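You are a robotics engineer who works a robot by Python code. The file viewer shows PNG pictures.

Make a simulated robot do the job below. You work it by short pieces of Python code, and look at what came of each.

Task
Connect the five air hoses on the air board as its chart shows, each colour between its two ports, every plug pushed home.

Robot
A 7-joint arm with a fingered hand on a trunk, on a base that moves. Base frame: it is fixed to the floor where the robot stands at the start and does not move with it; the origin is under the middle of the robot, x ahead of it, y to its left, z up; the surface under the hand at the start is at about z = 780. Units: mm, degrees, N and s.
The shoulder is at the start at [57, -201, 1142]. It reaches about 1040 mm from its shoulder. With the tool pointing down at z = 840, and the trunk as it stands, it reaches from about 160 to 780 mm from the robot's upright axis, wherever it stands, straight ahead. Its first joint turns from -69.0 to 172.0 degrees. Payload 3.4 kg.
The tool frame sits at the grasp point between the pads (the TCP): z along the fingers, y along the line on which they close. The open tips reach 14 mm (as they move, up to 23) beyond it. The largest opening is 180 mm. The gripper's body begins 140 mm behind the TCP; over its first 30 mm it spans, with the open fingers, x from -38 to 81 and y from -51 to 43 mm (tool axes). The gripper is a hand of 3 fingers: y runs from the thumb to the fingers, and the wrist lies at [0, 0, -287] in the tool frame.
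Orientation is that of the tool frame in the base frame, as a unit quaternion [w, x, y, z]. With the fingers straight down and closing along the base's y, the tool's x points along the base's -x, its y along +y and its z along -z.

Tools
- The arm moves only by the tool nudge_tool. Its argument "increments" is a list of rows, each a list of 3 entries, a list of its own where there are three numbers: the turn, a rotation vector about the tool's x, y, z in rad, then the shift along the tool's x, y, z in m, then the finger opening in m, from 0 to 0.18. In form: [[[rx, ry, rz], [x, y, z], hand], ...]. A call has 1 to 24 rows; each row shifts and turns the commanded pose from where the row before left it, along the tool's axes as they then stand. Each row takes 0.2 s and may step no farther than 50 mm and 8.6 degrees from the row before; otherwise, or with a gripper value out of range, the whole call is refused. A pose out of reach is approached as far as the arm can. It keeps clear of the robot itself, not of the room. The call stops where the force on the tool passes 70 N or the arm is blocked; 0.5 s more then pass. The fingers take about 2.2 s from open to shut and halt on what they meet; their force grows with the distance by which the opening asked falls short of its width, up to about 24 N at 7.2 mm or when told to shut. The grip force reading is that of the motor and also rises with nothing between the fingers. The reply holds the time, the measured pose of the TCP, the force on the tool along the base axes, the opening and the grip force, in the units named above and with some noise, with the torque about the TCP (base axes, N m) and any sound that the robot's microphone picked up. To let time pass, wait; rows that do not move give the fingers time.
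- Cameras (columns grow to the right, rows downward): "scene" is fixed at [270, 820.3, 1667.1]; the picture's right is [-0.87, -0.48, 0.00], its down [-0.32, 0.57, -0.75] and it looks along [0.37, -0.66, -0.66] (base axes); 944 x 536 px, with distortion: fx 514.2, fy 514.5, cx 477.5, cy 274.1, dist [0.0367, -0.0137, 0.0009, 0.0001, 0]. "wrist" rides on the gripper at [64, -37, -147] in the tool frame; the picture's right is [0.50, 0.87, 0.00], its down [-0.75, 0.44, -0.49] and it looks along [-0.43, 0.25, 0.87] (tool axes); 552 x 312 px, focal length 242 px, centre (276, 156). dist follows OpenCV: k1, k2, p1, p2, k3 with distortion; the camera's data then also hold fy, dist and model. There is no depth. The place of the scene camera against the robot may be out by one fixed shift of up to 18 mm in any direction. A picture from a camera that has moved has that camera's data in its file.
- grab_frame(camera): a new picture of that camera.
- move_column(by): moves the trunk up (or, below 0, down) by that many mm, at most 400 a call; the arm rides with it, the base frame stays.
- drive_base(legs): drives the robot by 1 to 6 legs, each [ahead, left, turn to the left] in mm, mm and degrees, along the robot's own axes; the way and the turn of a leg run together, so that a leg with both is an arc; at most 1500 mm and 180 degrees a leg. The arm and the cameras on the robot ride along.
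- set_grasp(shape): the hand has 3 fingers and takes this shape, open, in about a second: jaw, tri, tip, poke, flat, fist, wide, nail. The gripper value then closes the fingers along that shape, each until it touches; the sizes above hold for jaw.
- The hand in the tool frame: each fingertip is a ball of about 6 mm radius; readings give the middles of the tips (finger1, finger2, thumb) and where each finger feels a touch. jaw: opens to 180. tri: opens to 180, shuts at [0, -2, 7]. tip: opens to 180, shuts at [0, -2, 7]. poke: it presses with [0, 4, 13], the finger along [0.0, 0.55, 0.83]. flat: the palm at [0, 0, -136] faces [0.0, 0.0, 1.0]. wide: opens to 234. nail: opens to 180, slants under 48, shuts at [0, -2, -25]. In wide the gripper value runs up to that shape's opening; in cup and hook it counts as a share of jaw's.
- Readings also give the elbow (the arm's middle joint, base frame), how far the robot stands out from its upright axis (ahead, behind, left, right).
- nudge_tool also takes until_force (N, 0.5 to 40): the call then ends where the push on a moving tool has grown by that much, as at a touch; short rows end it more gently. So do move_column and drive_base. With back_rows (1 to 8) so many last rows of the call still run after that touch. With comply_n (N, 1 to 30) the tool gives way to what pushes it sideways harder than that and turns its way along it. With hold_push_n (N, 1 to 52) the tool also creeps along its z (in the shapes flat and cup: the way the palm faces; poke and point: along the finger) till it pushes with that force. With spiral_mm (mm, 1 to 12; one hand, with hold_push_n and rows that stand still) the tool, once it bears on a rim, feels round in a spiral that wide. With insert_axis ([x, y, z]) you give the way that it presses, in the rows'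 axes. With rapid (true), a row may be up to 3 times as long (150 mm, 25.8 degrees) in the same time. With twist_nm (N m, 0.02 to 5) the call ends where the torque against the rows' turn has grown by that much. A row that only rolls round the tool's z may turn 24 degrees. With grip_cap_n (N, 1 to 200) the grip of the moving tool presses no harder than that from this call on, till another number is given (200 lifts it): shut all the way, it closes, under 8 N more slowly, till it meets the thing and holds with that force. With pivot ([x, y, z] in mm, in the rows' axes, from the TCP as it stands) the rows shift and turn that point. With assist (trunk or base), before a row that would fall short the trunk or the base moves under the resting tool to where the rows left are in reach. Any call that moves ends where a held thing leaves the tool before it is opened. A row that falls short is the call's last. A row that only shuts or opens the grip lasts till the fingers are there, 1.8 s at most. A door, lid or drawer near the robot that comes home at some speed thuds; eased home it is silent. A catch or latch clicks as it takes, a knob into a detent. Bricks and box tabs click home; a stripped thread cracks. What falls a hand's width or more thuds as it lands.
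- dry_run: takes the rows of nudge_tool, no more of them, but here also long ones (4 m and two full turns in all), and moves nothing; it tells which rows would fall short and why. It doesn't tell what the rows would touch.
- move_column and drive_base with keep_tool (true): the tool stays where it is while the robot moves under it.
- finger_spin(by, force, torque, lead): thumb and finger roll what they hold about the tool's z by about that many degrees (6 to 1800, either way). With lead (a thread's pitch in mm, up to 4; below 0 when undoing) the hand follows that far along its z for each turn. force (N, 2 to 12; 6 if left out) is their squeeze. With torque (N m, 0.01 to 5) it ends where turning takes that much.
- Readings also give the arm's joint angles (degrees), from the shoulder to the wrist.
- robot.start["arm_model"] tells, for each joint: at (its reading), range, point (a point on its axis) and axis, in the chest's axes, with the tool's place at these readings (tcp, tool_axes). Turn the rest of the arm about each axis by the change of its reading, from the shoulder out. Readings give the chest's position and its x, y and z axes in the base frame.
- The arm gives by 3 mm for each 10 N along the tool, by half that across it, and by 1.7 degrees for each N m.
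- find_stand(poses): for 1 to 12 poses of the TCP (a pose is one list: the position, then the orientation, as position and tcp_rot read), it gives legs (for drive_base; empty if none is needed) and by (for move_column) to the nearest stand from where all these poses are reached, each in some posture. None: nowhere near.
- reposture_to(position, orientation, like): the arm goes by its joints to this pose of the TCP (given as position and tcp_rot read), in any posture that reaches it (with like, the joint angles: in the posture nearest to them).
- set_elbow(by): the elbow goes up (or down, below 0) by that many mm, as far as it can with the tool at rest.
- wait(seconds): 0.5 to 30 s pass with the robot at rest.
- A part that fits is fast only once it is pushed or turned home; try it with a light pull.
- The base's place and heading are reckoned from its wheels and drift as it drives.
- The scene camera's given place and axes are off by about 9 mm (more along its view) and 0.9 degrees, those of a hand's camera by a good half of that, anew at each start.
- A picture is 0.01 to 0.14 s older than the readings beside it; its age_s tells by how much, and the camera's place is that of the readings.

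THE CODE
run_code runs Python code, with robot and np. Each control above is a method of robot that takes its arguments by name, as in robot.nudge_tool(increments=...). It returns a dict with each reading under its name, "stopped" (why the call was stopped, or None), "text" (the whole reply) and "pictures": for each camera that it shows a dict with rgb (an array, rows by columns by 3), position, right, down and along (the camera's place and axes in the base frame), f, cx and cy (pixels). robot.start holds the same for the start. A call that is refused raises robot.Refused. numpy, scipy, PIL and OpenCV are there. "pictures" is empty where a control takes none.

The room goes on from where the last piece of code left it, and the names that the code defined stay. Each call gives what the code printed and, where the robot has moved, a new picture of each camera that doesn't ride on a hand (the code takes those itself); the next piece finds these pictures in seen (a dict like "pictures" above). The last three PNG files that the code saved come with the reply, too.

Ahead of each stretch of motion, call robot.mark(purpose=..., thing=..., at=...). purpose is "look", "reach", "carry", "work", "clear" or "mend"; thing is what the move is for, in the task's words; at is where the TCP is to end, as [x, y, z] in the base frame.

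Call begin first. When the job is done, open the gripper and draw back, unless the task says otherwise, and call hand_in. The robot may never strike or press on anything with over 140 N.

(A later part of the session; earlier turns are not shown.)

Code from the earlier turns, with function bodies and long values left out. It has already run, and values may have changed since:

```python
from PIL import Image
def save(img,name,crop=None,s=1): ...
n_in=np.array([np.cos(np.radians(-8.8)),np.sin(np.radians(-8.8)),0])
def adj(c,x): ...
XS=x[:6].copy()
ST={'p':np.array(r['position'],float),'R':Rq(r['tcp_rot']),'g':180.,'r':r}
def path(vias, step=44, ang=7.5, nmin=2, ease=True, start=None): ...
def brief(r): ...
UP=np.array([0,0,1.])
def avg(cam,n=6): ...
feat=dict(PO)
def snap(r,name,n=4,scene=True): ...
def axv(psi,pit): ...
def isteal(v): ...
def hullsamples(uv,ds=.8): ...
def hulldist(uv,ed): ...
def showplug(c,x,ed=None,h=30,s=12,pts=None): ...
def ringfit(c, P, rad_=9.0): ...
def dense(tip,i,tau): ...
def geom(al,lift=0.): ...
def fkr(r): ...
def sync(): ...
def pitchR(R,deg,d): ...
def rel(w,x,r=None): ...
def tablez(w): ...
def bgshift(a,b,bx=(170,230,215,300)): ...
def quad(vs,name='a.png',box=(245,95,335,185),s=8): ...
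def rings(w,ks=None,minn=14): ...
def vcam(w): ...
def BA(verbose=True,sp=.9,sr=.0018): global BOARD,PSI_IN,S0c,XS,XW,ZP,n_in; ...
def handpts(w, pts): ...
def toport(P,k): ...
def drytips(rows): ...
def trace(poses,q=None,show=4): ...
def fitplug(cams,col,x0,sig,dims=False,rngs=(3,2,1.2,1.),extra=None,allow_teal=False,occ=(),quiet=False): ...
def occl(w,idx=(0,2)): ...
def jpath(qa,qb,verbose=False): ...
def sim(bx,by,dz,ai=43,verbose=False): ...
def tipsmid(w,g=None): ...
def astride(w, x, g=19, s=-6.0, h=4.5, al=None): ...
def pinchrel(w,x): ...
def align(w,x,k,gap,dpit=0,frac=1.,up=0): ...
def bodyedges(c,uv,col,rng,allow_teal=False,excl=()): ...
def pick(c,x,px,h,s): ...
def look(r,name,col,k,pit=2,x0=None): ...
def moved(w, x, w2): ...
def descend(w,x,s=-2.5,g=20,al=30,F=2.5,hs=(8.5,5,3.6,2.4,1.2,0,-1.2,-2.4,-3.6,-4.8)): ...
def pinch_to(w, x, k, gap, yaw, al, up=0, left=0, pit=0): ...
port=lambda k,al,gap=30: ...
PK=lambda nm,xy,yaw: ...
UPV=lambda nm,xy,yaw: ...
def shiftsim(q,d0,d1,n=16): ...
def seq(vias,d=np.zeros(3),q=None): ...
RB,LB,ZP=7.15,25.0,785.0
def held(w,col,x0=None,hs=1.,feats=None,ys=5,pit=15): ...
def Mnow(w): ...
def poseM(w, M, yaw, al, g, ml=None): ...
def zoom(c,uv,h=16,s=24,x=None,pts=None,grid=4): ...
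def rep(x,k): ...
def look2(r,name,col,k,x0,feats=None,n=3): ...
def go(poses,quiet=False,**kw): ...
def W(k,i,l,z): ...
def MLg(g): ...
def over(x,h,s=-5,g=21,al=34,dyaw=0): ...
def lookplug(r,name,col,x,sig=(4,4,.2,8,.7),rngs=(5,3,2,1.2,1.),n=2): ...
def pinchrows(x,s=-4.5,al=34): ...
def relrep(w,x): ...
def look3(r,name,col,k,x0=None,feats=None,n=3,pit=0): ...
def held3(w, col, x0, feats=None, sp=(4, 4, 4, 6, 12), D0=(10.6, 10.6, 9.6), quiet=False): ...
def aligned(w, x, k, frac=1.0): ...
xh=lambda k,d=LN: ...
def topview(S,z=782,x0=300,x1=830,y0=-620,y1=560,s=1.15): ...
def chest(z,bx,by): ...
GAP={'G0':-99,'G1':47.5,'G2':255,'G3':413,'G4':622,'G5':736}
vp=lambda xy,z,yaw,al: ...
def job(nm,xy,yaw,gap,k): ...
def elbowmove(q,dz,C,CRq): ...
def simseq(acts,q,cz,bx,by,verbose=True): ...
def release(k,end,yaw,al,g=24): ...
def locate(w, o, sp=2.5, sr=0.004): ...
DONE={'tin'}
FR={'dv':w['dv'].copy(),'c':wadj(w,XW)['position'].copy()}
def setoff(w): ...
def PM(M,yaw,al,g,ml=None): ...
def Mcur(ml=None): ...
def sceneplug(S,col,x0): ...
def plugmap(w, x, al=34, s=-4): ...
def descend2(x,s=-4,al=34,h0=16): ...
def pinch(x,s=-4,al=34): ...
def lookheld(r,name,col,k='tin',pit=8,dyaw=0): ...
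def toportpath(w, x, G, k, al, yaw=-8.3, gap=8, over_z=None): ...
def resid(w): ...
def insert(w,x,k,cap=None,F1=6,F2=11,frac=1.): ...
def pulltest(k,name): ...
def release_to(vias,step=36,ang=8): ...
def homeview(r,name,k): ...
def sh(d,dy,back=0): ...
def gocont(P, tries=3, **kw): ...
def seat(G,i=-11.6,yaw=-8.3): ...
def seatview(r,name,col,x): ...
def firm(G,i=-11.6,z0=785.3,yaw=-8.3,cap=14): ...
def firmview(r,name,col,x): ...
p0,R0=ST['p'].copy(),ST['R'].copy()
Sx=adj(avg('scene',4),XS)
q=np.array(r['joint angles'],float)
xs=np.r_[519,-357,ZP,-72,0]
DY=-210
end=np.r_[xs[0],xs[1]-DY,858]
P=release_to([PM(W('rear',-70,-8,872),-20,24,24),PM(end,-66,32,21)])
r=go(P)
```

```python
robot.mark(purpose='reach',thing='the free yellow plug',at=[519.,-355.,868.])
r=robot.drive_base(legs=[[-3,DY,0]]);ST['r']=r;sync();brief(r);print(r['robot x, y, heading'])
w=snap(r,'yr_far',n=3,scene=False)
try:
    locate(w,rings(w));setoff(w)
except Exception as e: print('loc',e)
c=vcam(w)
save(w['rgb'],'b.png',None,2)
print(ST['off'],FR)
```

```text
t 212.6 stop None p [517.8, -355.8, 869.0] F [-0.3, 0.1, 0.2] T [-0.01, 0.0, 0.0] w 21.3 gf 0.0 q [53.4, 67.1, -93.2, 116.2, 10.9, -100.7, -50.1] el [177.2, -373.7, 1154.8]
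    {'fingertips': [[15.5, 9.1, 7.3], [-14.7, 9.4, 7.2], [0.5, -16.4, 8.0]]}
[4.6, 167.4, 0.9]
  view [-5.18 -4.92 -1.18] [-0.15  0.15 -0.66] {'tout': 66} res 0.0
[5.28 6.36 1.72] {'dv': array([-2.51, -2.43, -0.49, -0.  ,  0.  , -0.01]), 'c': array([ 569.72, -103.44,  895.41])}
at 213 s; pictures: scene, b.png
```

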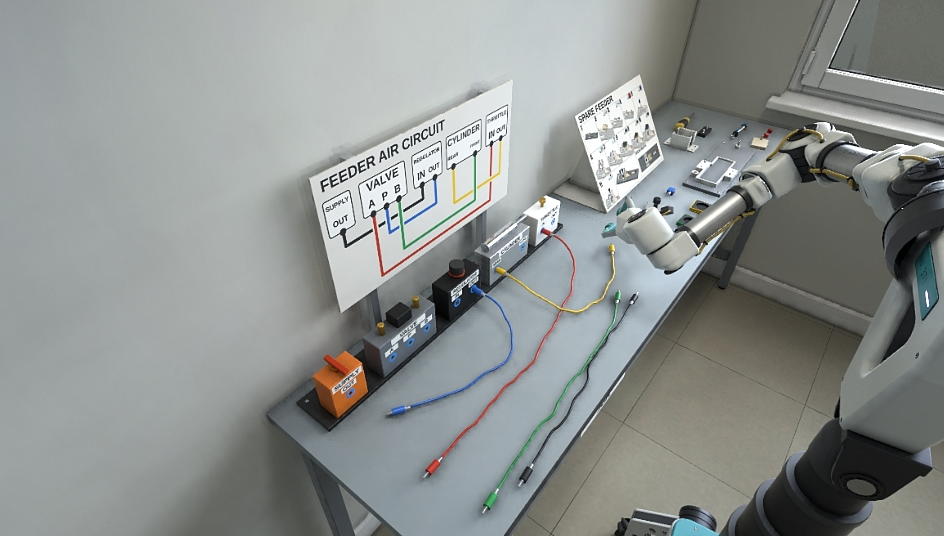

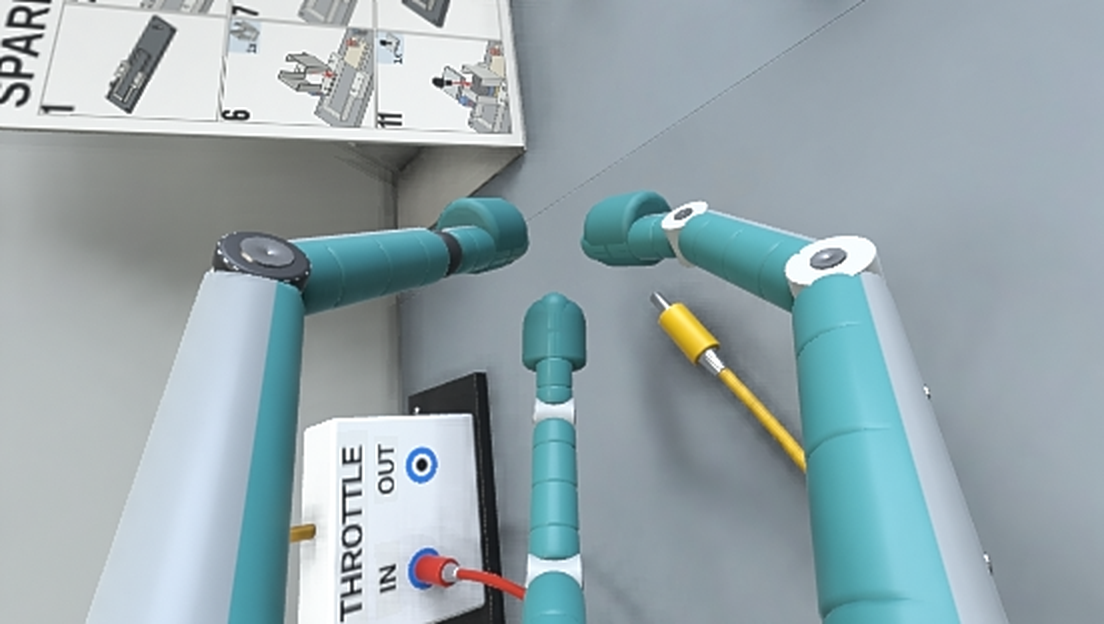

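```python
x,ed=fitplug([c],'yel',np.r_[519,-357,ZP,-72,0],[6,6,.2,8,.7],occ=occl(w),allow_teal=True,rngs=(8,5,3,2,1.2,1))
Image.fromarray(showplug(c,x,ed[0],45,8)).save('a.png')
```

```text
yel fit [ 517.46 -349.33  785.03  -67.17    0.02] sd [0.14 0.17 0.2  0.52 0.69] n [84] rms 0.31
at 213 s; pictures: a.png
```

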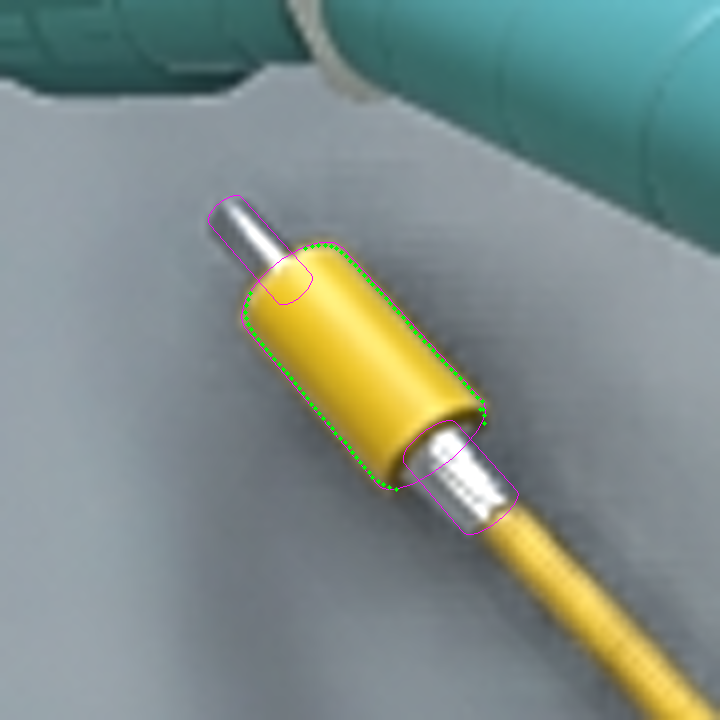

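```python
P=path([over(x,40,-4),over(x,20,-4)],step=22)
robot.mark(purpose='reach',thing='the free yellow plug',at=list(map(float,over(x,-1,-4)[0])))
r=go(P)
w,x=lookplug(r,'yr_h','yel',x)
Image.fromarray(plugmap(w,x)).save('b.png')
```

```text
t 214.0 stop None p [520.6, -337.7, 816.4] F [-0.3, 0.0, -0.1] T [-0.01, 0.03, -0.02] w 21.3 gf 0.1 q [50.2, 61.9, -93.5, 110.1, 11.2, -99.2, -46.1] el [191.7, -355.8, 1124.4]
    {'fingertips': [[15.5, 9.1, 7.3], [-14.7, 9.4, 7.2], [0.5, -16.4, 8.0]], "joints allow a turn about the tool's z of": [300.0, -140.0]}
    miss [ 0.1  0.3 -1.4]
  view [-4.66 -4.92 -0.09] [-0.14  0.09 -0.65] {'tout': 79} res 0.0
yel fit [ 517.66 -349.08  785.09  -68.47    0.27] sd [0.19 0.23 0.22 0.62 0.73] n [65] rms 0.47
  tips rel [-3.47 -0.17 17.91]
at 214 s; pictures: scene, a.png, b.png
```

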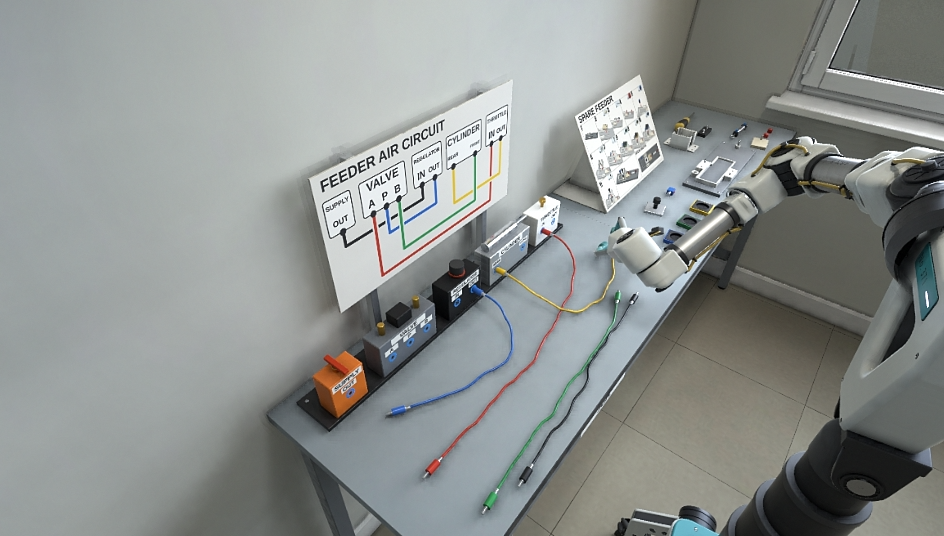

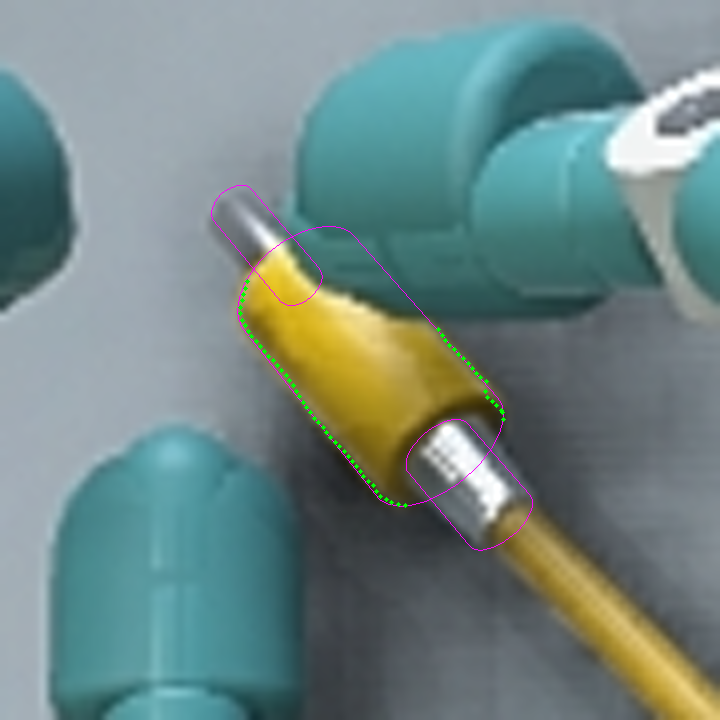

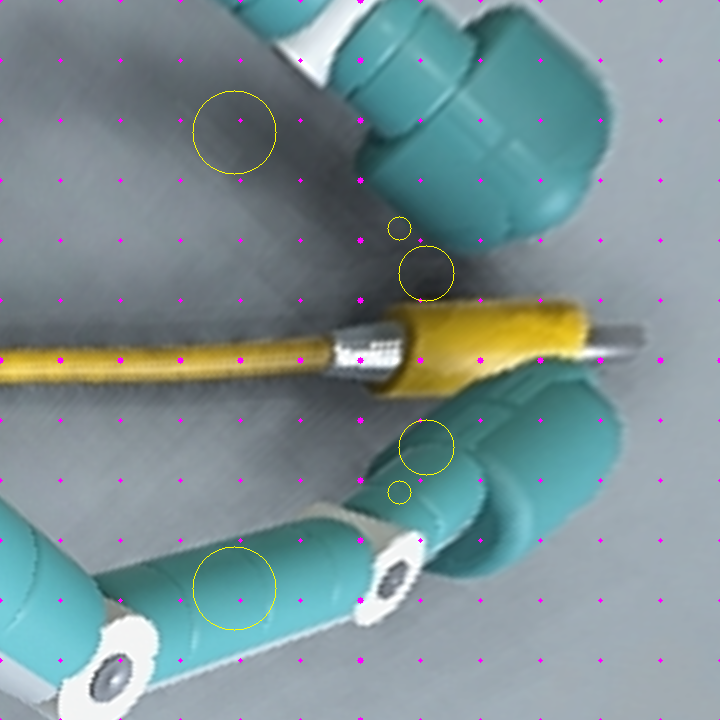

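```python
x[3]=-68
r=go(descend2(x,s=-4,al=34)[1:])
w,x=lookplug(r,'yr_d','yel',x)
```

```text
t 215.7 stop None p [520.4, -336.2, 800.7] F [-0.3, 0.5, 0.3] T [0.01, -0.01, 0.0] w 21.3 gf 0.1 q [49.1, 60.2, -93.6, 107.7, 11.2, -98.7, -44.9] el [197.0, -349.4, 1117.1]
    {'fingertips': [[15.5, 9.1, 7.3], [-14.7, 9.4, 7.2], [0.5, -16.4, 8.0]], "joints allow a turn about the tool's z of": [300.0, -150.0]}
    miss [-0.   1.3  1.5]
  no ports in view
yel fit [ 518.76 -344.32  785.17  -68.03    0.65] sd [0.24 0.28 0.27 0.61 0.97] n [96] rms 0.6
  tips rel [-5.28 -0.12  0.86]
at 216 s; pictures: scene, a.png
```

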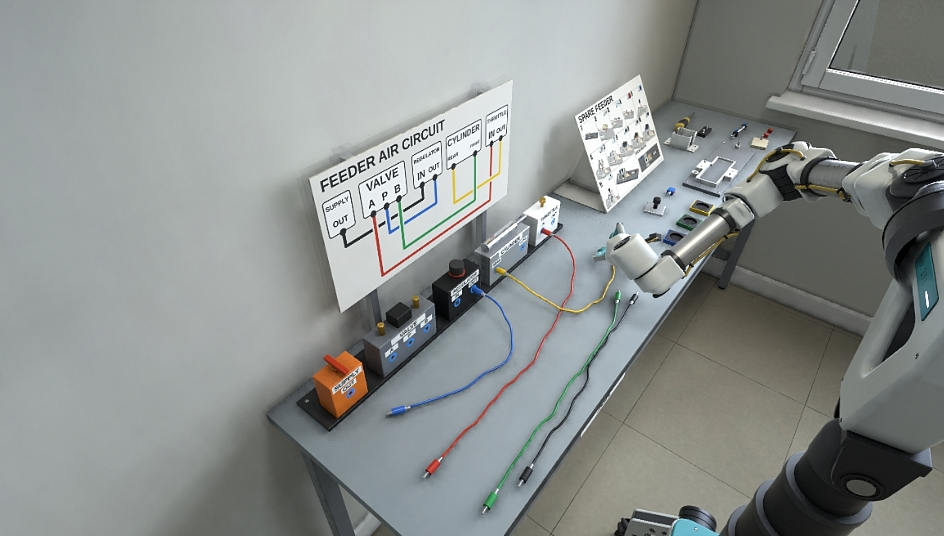

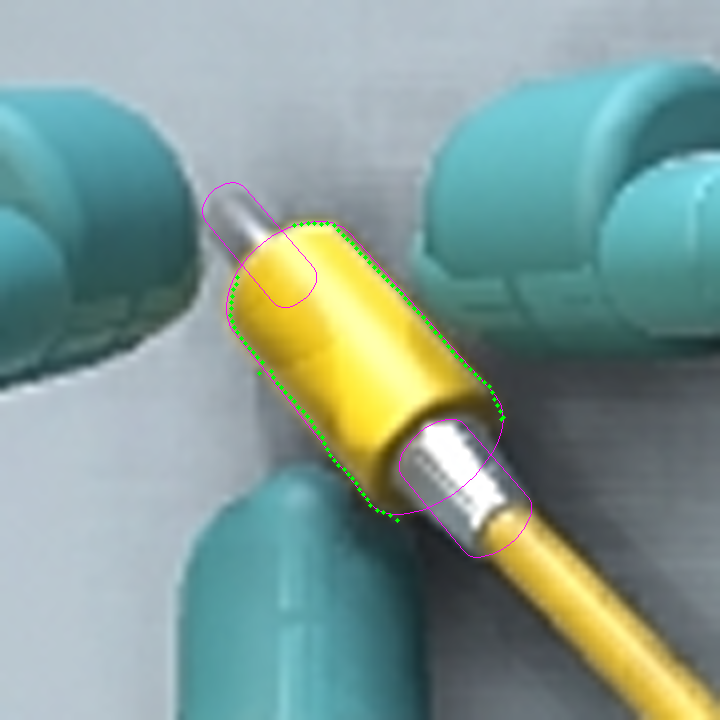

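```python
r=go([over(x,-.6,-4,19),over(x,-1.3,-4,15),over(x,-1.9,-4,11)],grip_cap_n=2.5)
w=snap(r,'yr_p',n=2,scene=False);locate(w,rings(w));c=vcam(w)
x,ed=fitplug([c],'yel',np.r_[x[:2],ZP+.5,x[3],0],[3,3,1,5,4],occ=occl(w),allow_teal=True);relrep(w,x)
Image.fromarray(showplug(c,x,ed[0],45,8)).save('a.png')
print(GAP)
```

```text
t 216.7 stop None p [519.7, -338.0, 795.2] F [-0.1, 0.8, 1.7] T [0.02, -0.02, 0.01] w 18.1 gf 2.8 q [48.8, 60.1, -93.7, 107.1, 11.0, -98.2, -44.6] el [194.5, -349.4, 1115.7]
    {'fingertips': [[11.6, 5.0, 6.3], [-11.8, 4.9, 6.2], [-0.1, -11.5, 5.7]], 'touch': [[11.4, 8.2, 5.5], [-9.7, 6.3, 6.0], None], "joints allow a turn about the tool's z of": [300.0, -150.0]}
    miss [-0.8 -0.7  0.8]
  no ports in view
yel fit [ 516.58 -345.89  785.72  -68.75    2.68] sd [0.68 0.56 0.81 1.07 2.06] n [53] rms 0.52
  tips in plug frame [[-3.1, -10.9, -1.2], [-3.5, 12.5, -1.1], [6.0, 1.0, 12.4]]
{'G0': -99, 'G1': 47.5, 'G2': 255, 'G3': 413, 'G4': 622, 'G5': 736}
at 218 s; pictures: scene, a.png
```

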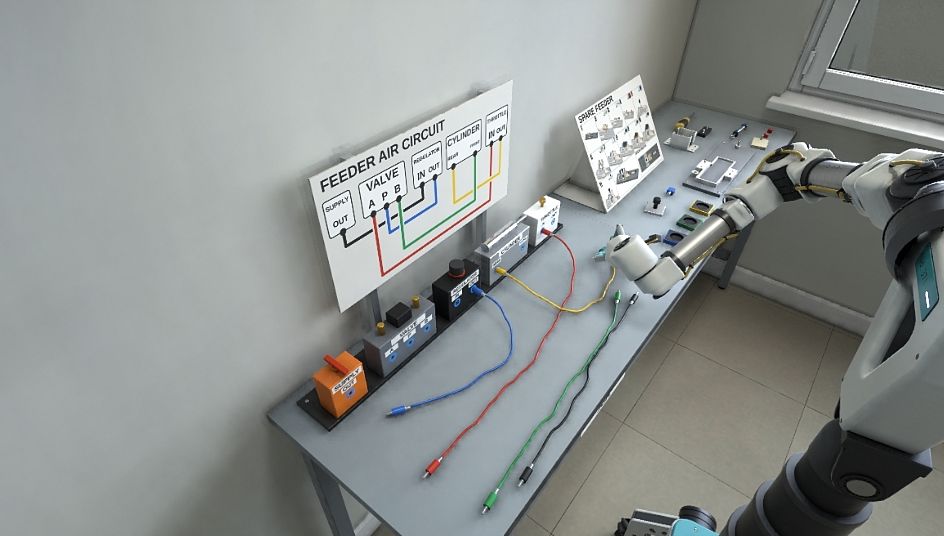

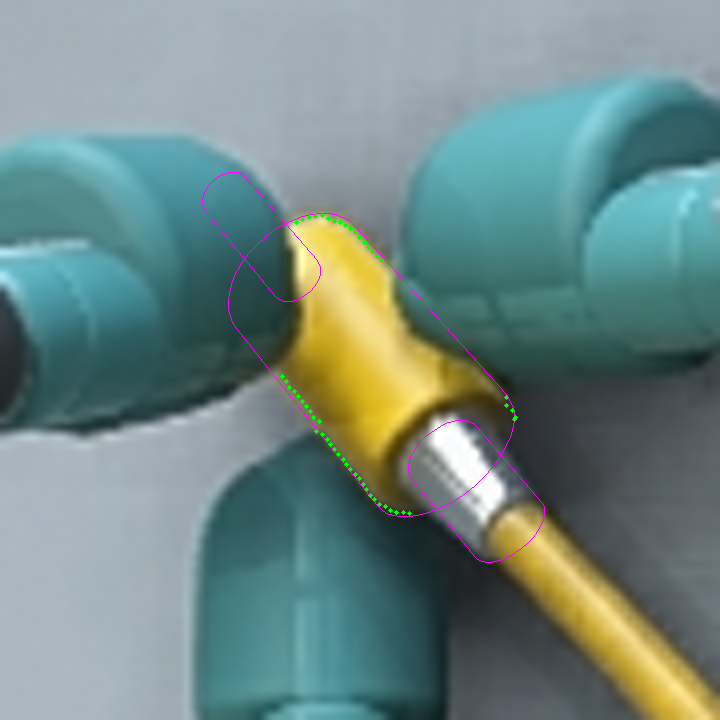

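```python
G=GAP['G0'];M=Mcur();print(M,W('tin',-40,G,802))
a=axv(x[3],0)
vias=[PM(np.r_[(M+a*3)[:2],795],-68,31,11),PM([545,-362,802],-55,27,11),PM([595,-368,802],-30,26,11),PM(W('tin',-38,G,802),-11,27,11),PM(W('tin',-11,G,801),-8.3,29,11)]
P=path(vias,step=24,ang=6.)
trace(P)
robot.mark(purpose='carry',thing='the yellow plug to port tout',at=list(map(float,P[-1][0])))
r=gocont(P)
w,x=lookheld(r,'yr_g','yel',dyaw=-5)
```

```text
[ 517.2  -340.45  783.56] [ 643.17 -368.69  802.  ]
3 [  49.   66. -100.  106.   -6.  -85.  -49.] 0.0 [ 168. -373. 1137.] sv 0.53
7 [  50.   74. -103.   99.  -25.  -56.  -48.] 0.0 [ 133. -395. 1170.] sv 0.354
11 [ 54.  74. -99.  81. -49. -23. -34.] 0.0 [ 140. -395. 1177.] sv 0.146
12 [ 54.  73. -99.  79. -50. -21. -34.] 0.0 [ 145. -393. 1176.] sv 0.133
t 222.8 stop None p [671.1, -370.5, 811.9] F [-0.6, 1.0, -0.7] T [-0.02, -0.02, -0.01] w 18.0 gf 2.2 q [54.4, 73.3, -98.9, 79.7, -47.0, -21.7, -36.3] el [146.0, -391.2, 1176.1]
    {'fingertips': [[12.6, 6.1, 5.7], [-11.8, 4.9, 6.2], [-0.1, -11.5, 5.7]], 'touch': [[7.4, 5.9, 5.9], [-6.8, 5.8, 6.5], None], "joints allow a turn about the tool's z of": [360.0, -160.0]}
    miss [-2.  -0.2  0.3]
  view [-6.25 -5.07 -0.76] [-0.03  0.09 -0.54] {'front': 63, 'tout': 95} res 0.0
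yel fit [ 673.44 -379.35  803.21  -14.91   13.43] sd [1.02 0.36 0.89 1.89 3.25] n [60] rms 0.62
  pinch at [-3.05  1.31 -1.95] yaw off -6.8
  pinch [ -10.45 -103.46  -27.73] plug [  -8.51 -105.17  -24.78]
at 224 s; pictures: scene, a.png, b.png
```

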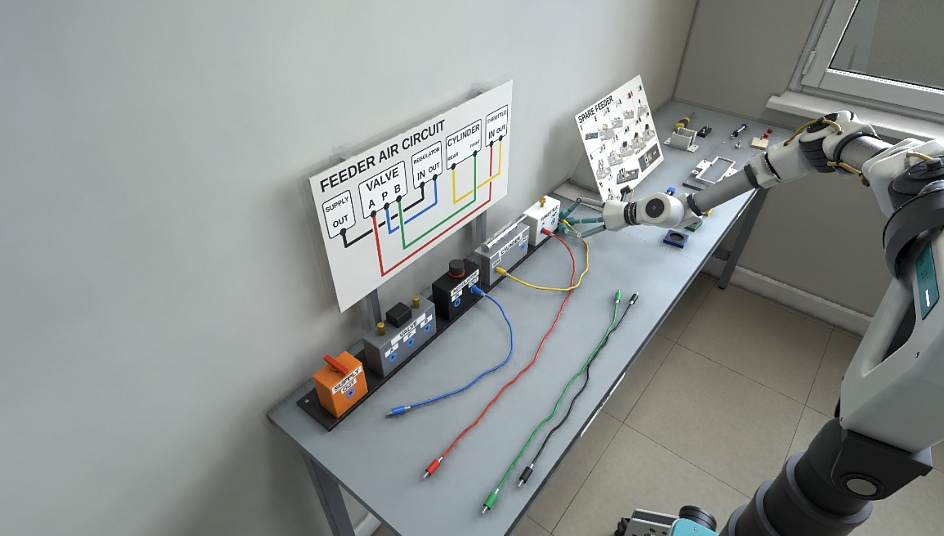

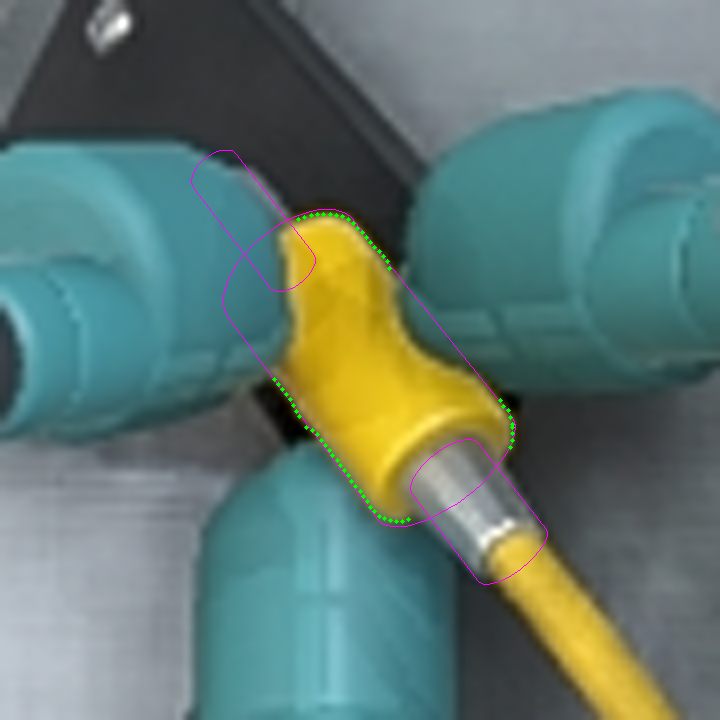

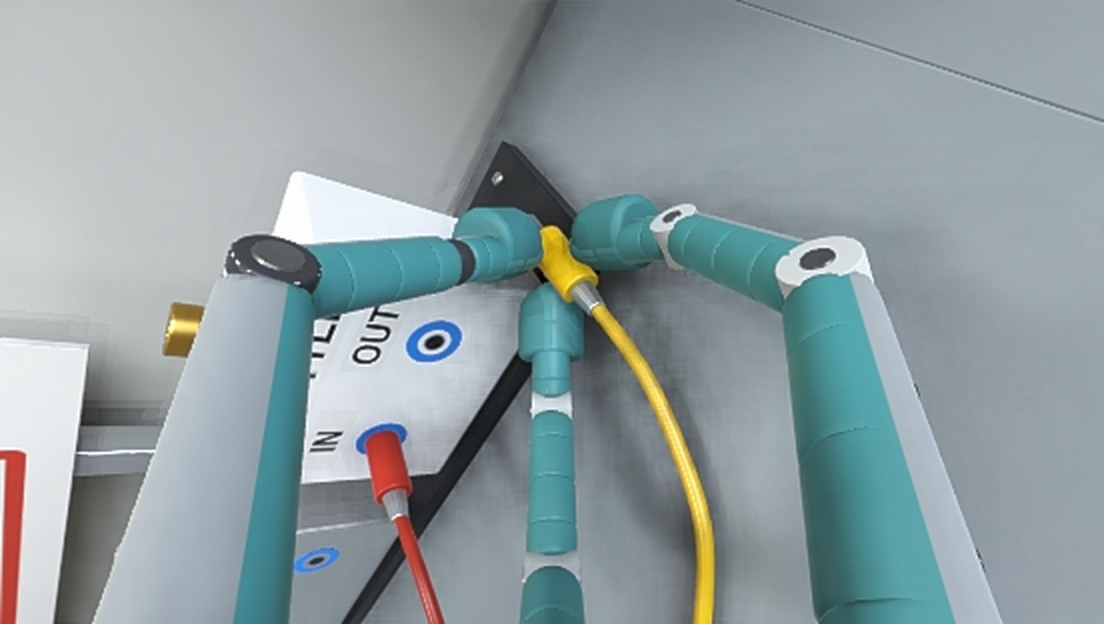

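```python
G=-98.5
r=seat(G,yaw=-9.5)
w,x=seatview(r,'yr_s','yel',np.r_[W('tin',-8.5,G-1.5,795),-13,0])
```

```text
t 226.6 stop None p [673.1, -364.5, 798.3] F [-0.6, 0.1, 4.5] T [-0.01, -0.1, 0.01] w 18.8 gf 2.7 q [57.3, 72.0, -102.8, 80.8, -35.7, -21.8, -45.5] el [157.6, -382.5, 1177.0]
    {'fingertips': [[11.2, 5.5, 6.0], [-10.8, 5.9, 6.3], [0.6, -15.3, 5.8]], 'touch': [None, [-5.5, 4.8, 3.6], [0.5, -11.0, 9.1]], "joints allow a turn about the tool's z of": [360.0, -150.0]}
    miss [-0.1  0.7  2. ]
  view [-4.37 -5.04 -1.04] [-0.27  0.1  -0.5 ] {'front': 39, 'tout': 104} res 0.3
yel fit [ 676.15 -372.97  795.85  -14.87    1.82] sd [0.56 0.2  0.51 0.99 1.62] n [65] rms 0.84
  tips in plug frame [[-3.3, -10.2, -7.6], [-5.5, 11.7, -8.3], [7.2, 1.6, 9.5]]
  pinch [-10.07 -97.05 -40.69] 787.3
at 227 s; pictures: scene, a.png
```

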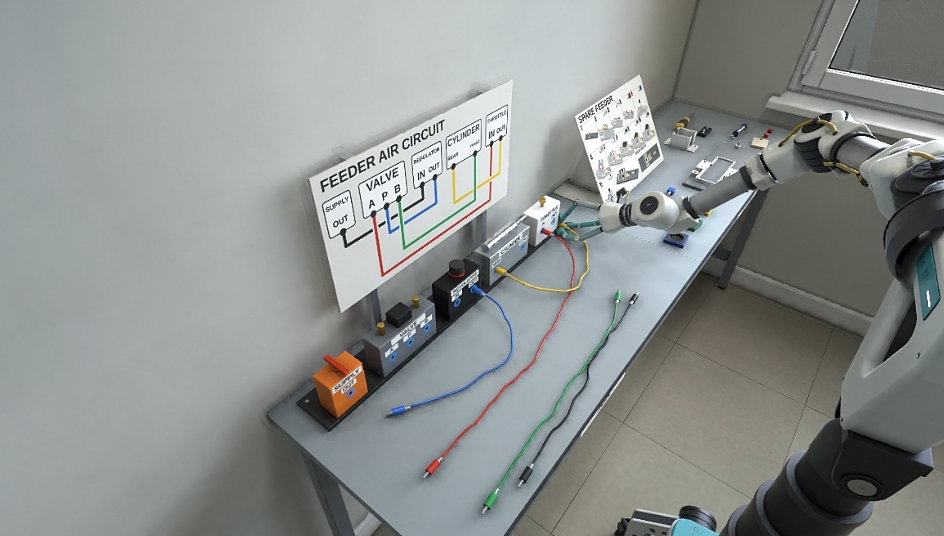

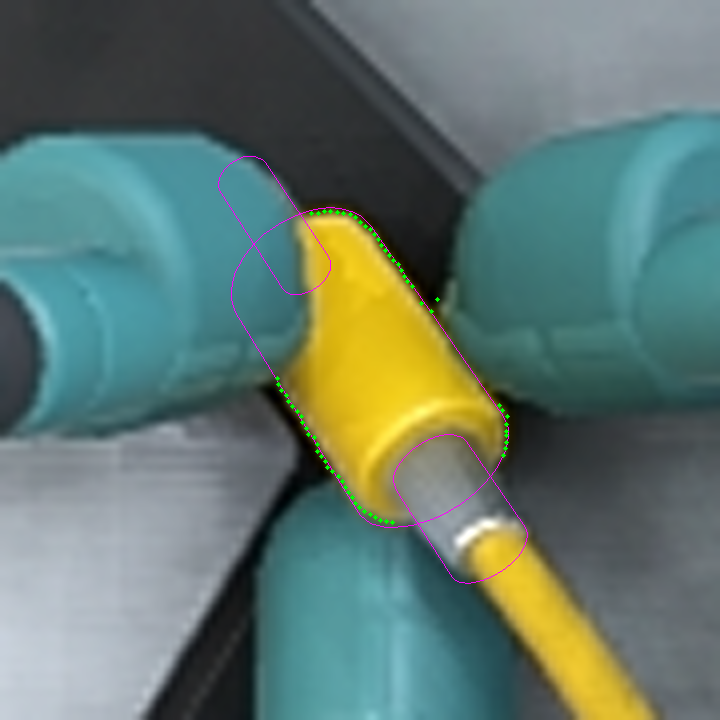

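```python
r=firm(G,yaw=-10)
w,x=firmview(r,'yr_f','yel',x)
```

```text
t 228.1 stop None p [670.6, -365.7, 804.3] F [-0.2, 0.0, -0.2] T [-0.01, 0.0, -0.04] w 15.5 gf 9.4 q [51.8, 71.9, -97.9, 79.6, -47.8, -26.3, -35.0] el [149.6, -384.9, 1168.6]
    {'fingertips': [[10.2, 3.9, 6.5], [-10.1, 3.8, 5.4], [0.2, -10.5, 5.5]], 'touch': [[5.8, 3.4, 4.8], [-6.5, 3.5, 4.9], [-0.5, -8.3, 6.5]], "joints allow a turn about the tool's z of": [360.0, -160.0]}
    miss [-1.5 -0.7  0.1]
  view [-4.15 -6.63 -0.21] [-0.19  0.07 -0.55] {'front': 48, 'tout': 101} res 0.0
yel fit [ 673.98 -373.82  799.96  -15.87   -2.63] sd [1.18 0.36 0.92 1.2  1.69] n [45] rms 0.68
  tips in plug frame [[-0.9, -9.1, -5.1], [-4.0, 11.0, -4.8], [3.0, 1.5, 8.3]]
   [ -8.77 -99.63 -28.02]
at 228 s; pictures: scene, a.png
```

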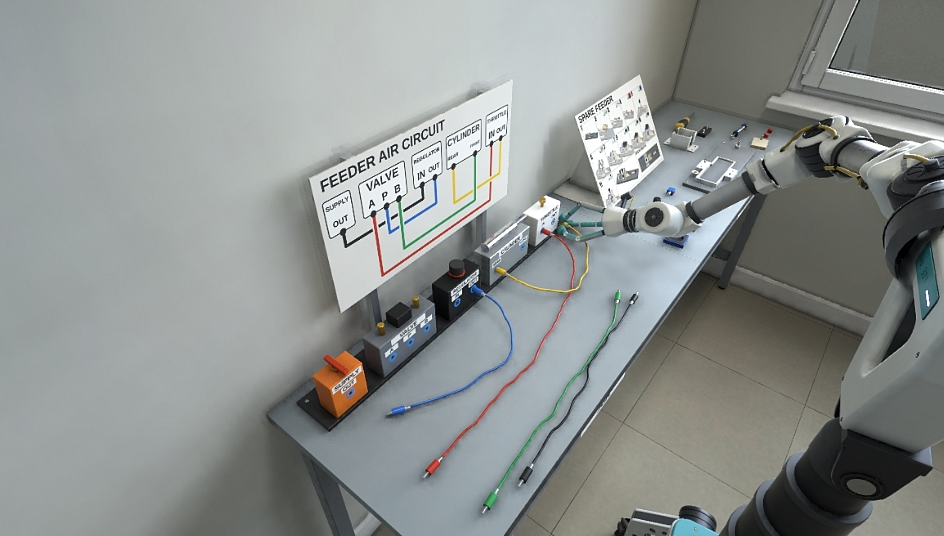

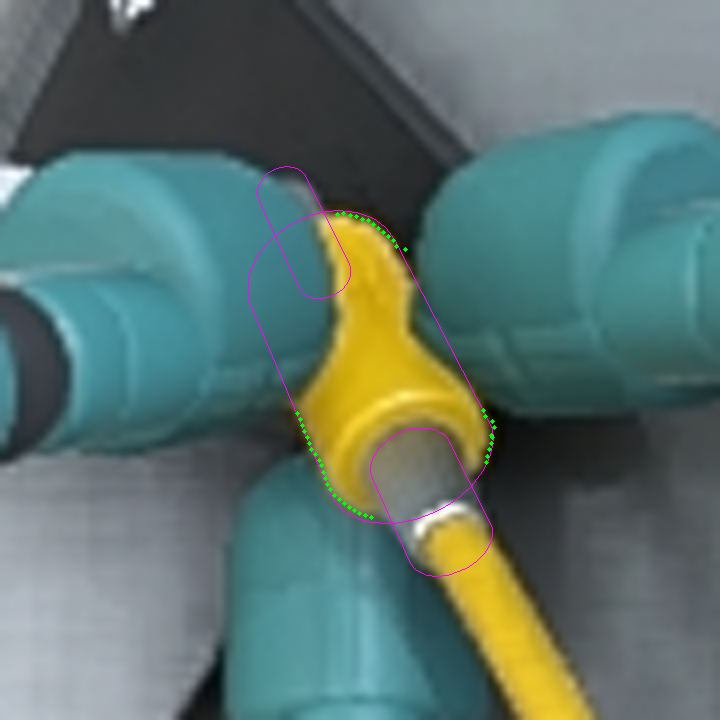

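```python
k='tout'
P=path(toportpath(w,x,G,k,22,-3.5),step=16,ang=5)
trace(P)
robot.mark(purpose='carry',thing='the yellow plug to port tout',at=list(map(float,P[-1][0])))
r=gocont(P)
w,x=look3(r,'yr_t','yel',k,x0=np.r_[W(k,-34,0,828),-8.5,0])
```

```text
3 [ 49.  76. -96.  84. -65. -28. -23.] 0.0 [ 125. -401. 1179.] sv 0.171
5 [ 50.  75. -96.  86. -61. -29. -28.] 0.0 [ 129. -399. 1176.] sv 0.179
t 229.9 stop None p [655.0, -319.2, 833.3] F [0.0, -0.2, -0.5] T [-0.02, 0.03, -0.01] w 15.4 gf 10.0 q [49.0, 75.1, -94.8, 85.8, -60.2, -28.8, -29.1] el [131.5, -392.2, 1178.7]
    {'fingertips': [[10.2, 3.9, 6.5], [-10.1, 3.8, 5.4], [0.2, -10.3, 5.8]], 'touch': [[6.7, 3.2, 6.2], [-5.3, 3.5, 4.6], [-0.4, -7.6, 6.7]], "joints allow a turn about the tool's z of": [360.0, -150.0]}
    miss [ 2.6 -0.2  1.6]
  view [-5.61 -5.6  -0.87] [-0.03  0.09 -0.57] {'front': 64, 'tout': 57} res 0.1
yel fit [ 658.54 -326.43  828.95   -7.93    5.23] sd [0.64 0.25 0.44 0.93 1.56] n [45] rms 0.39
  tips in plug frame [[-3.1, -10.0, -3.9], [-5.6, 10.2, -3.2], [2.1, 0.4, 9.1]]
  tip (in,left,up) [-4.71  1.31  3.36] yaw 0.4 pitch 5.2
at 230 s; pictures: scene, a.png, b.png
```

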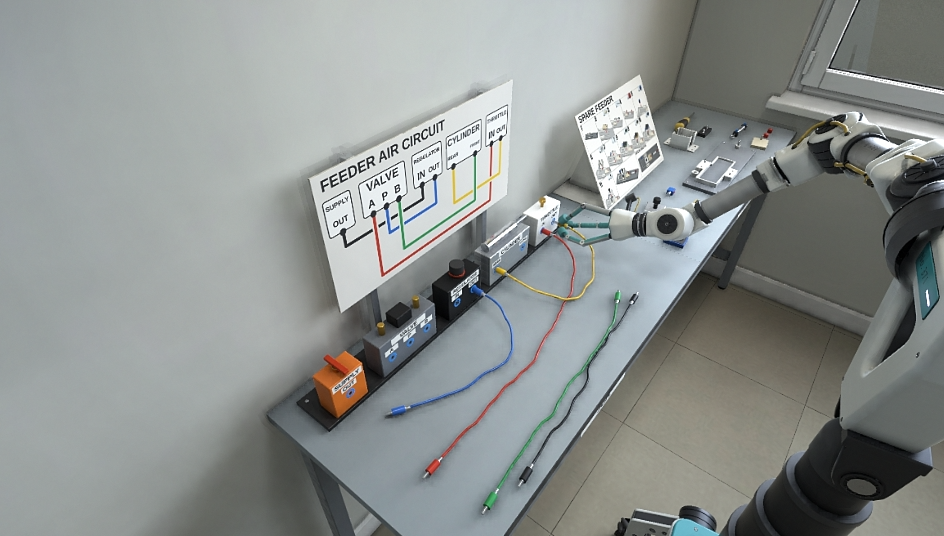

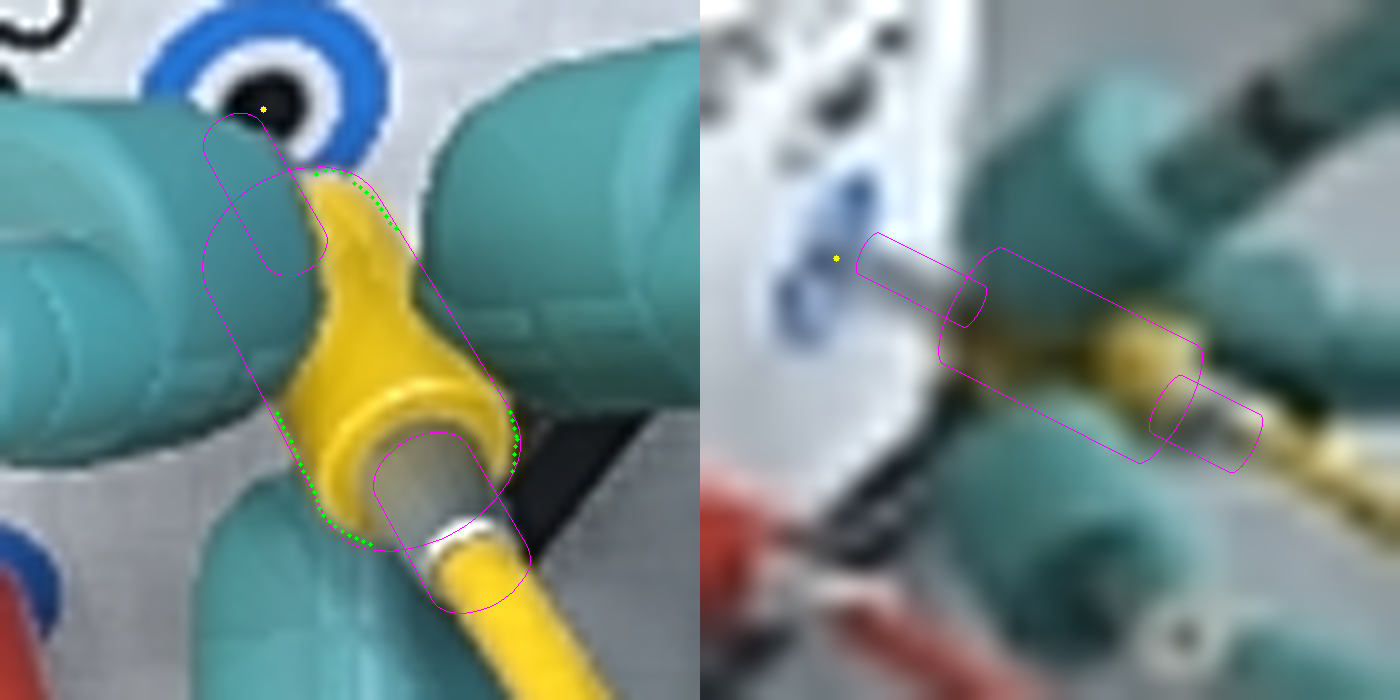

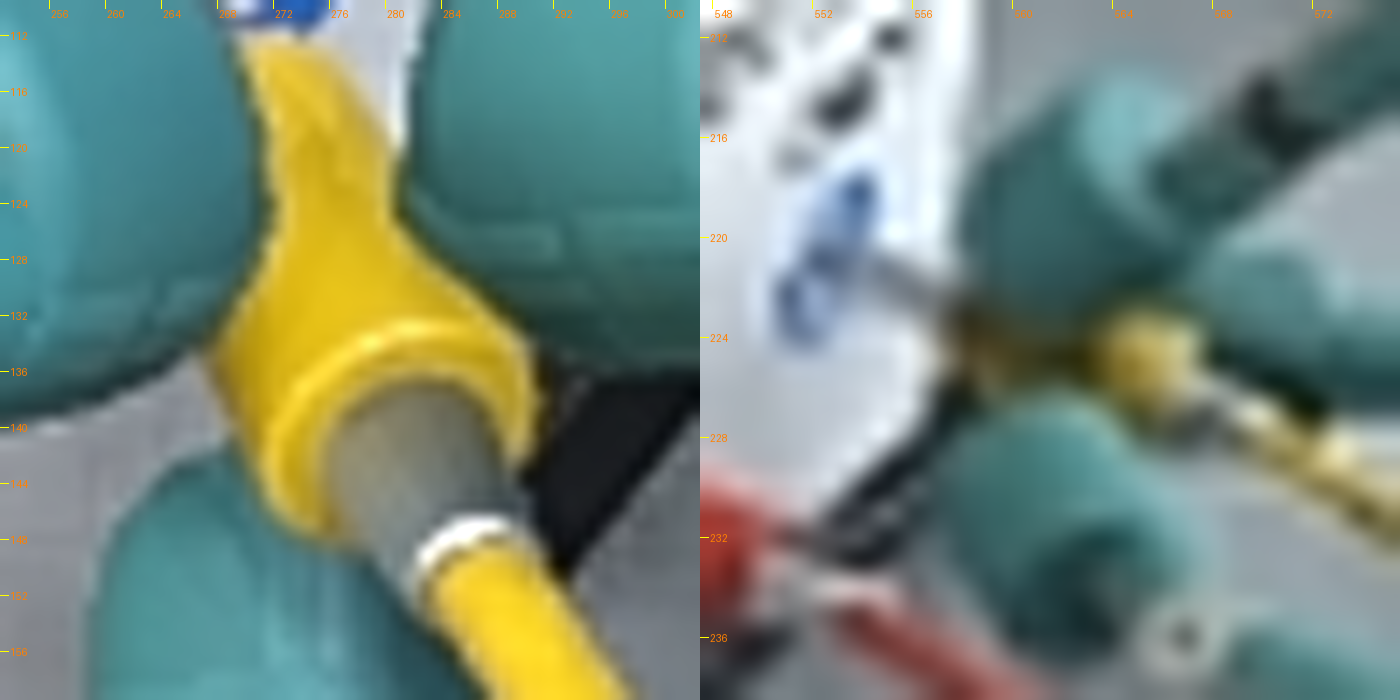

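```python
r=insert(w,x,k,cap=None,F1=6,F2=14,frac=.7)
w=homeview(r,'yr_i',k)
```

```text
t 231.8 stop None p [661.8, -322.2, 833.2] F [-1.0, 0.2, 0.1] T [0.0, -0.04, -0.03] w 16.4 gf 13.7 q [50.9, 74.9, -95.1, 85.9, -53.6, -25.0, -34.6] el [134.3, -392.8, 1180.6]
    {'fingertips': [[10.1, 5.3, 6.3], [-10.0, 4.0, 6.4], [-0.3, -8.7, 4.6]], 'touch': [[5.7, 3.4, 6.2], [-5.3, 4.0, 5.1], [0.0, -6.8, 7.0]], "joints allow a turn about the tool's z of": [360.0, -150.0]}
    miss [-0.6 -0.6  2.7]
t 234.3 stop None p [670.6, -324.3, 833.5] F [-13.4, 2.0, 5.1] T [0.03, -0.05, 0.01] w 17.1 gf 13.7 q [51.2, 73.8, -94.5, 83.8, -54.0, -23.6, -34.1] el [140.3, -391.9, 1176.3]
    {'fingertips': [[9.3, 6.0, 5.1], [-10.0, 4.0, 6.4], [-0.9, -8.4, 4.6]], 'touch': [[6.4, 5.0, 4.5], [-7.6, 5.2, 4.5], [0.1, -6.8, 7.2]], "joints allow a turn about the tool's z of": [360.0, -160.0]}
    miss [-7.6 -0.3  3. ]
  view [-6.05 -7.37 -0.99] [ 0.01  0.09 -0.63] {'front': 66, 'tout': 25} res 0.2
  fingers at [-16.03  -0.75   2.33]
at 234 s; pictures: scene, a.png
```

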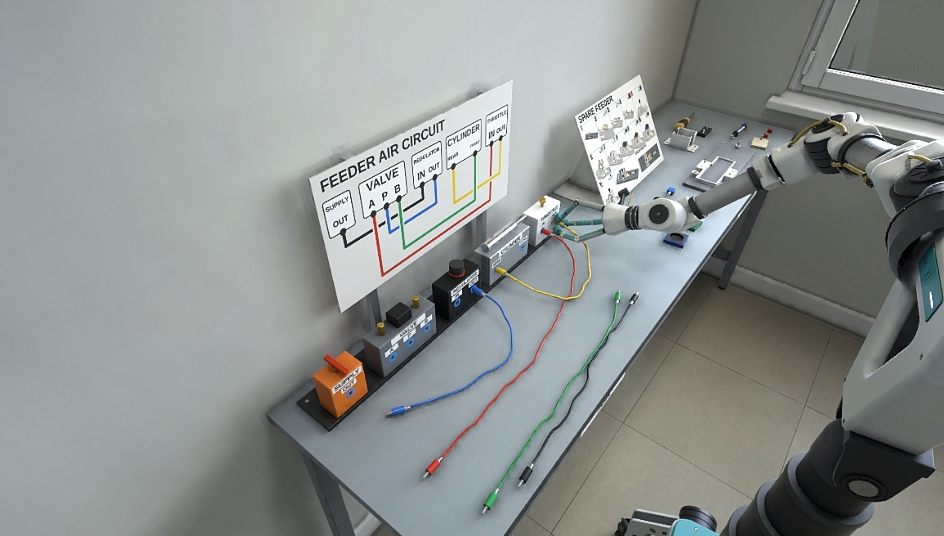

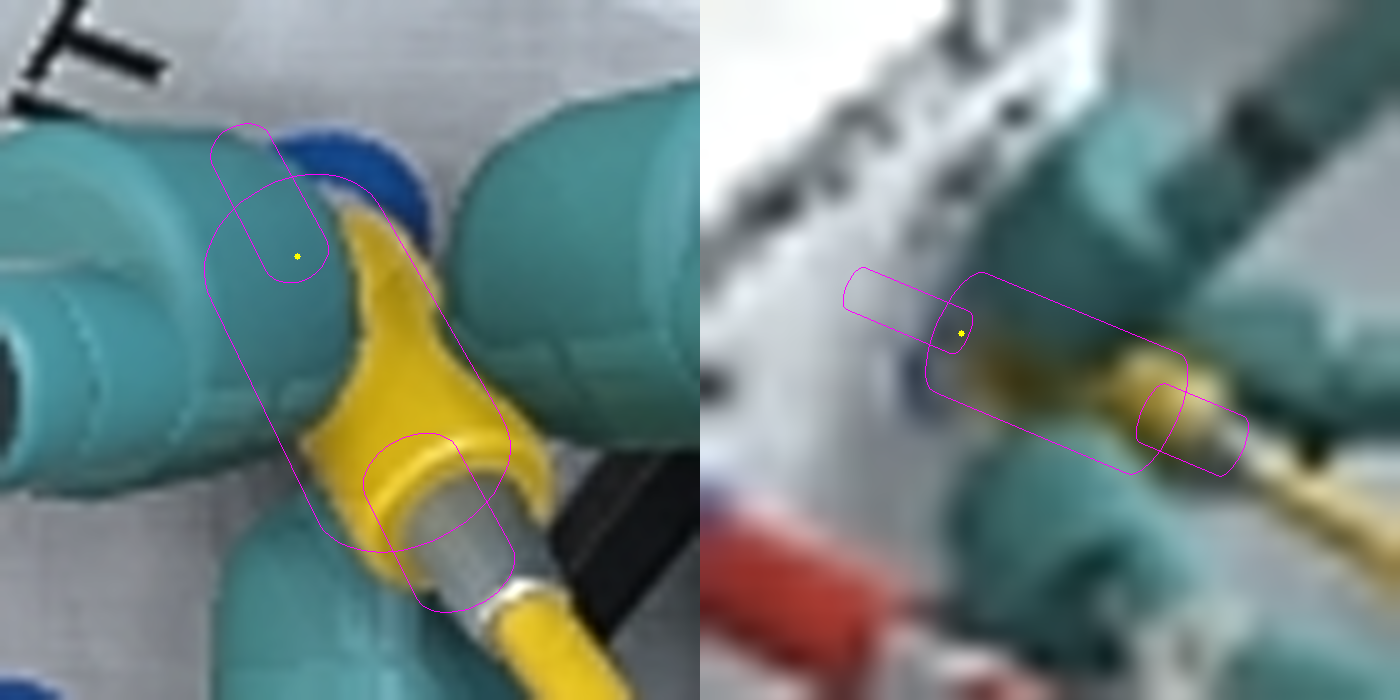

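```python
p0,R0=ST['p'].copy(),ST['R'].copy()
r=go([(p0+n_in*d+UP*min(d*.5,1.2),R0,0) for d in (1.2,2.4,3.6,4.8,6)],until_force=7)
w=homeview(r,'yr_i2',k)
```

```text
t 236.0 stop None p [676.6, -324.8, 835.0] F [-16.4, 3.9, 5.7] T [-0.04, -0.02, -0.01] w 17.7 gf 13.8 q [54.4, 73.3, -97.5, 82.7, -54.4, -22.8, -32.6] el [145.4, -392.0, 1178.4]
    {'fingertips': [[9.1, 7.3, 5.8], [-10.1, 5.4, 6.4], [-0.1, -6.5, 3.5]], 'touch': [[6.1, 5.8, 5.2], [-6.6, 4.9, 5.4], [0.0, -5.4, 6.4]], "joints allow a turn about the tool's z of": [360.0, -160.0], 'heard': 'snap'}
    miss [-7.5  0.   3.3]
  view [-6.32 -7.27 -0.46] [ 0.03  0.08 -0.62] {'front': 66, 'tout': 16} res 0.1
  fingers at [-9.92 -1.01  3.69]
at 236 s; pictures: scene, a.png
```

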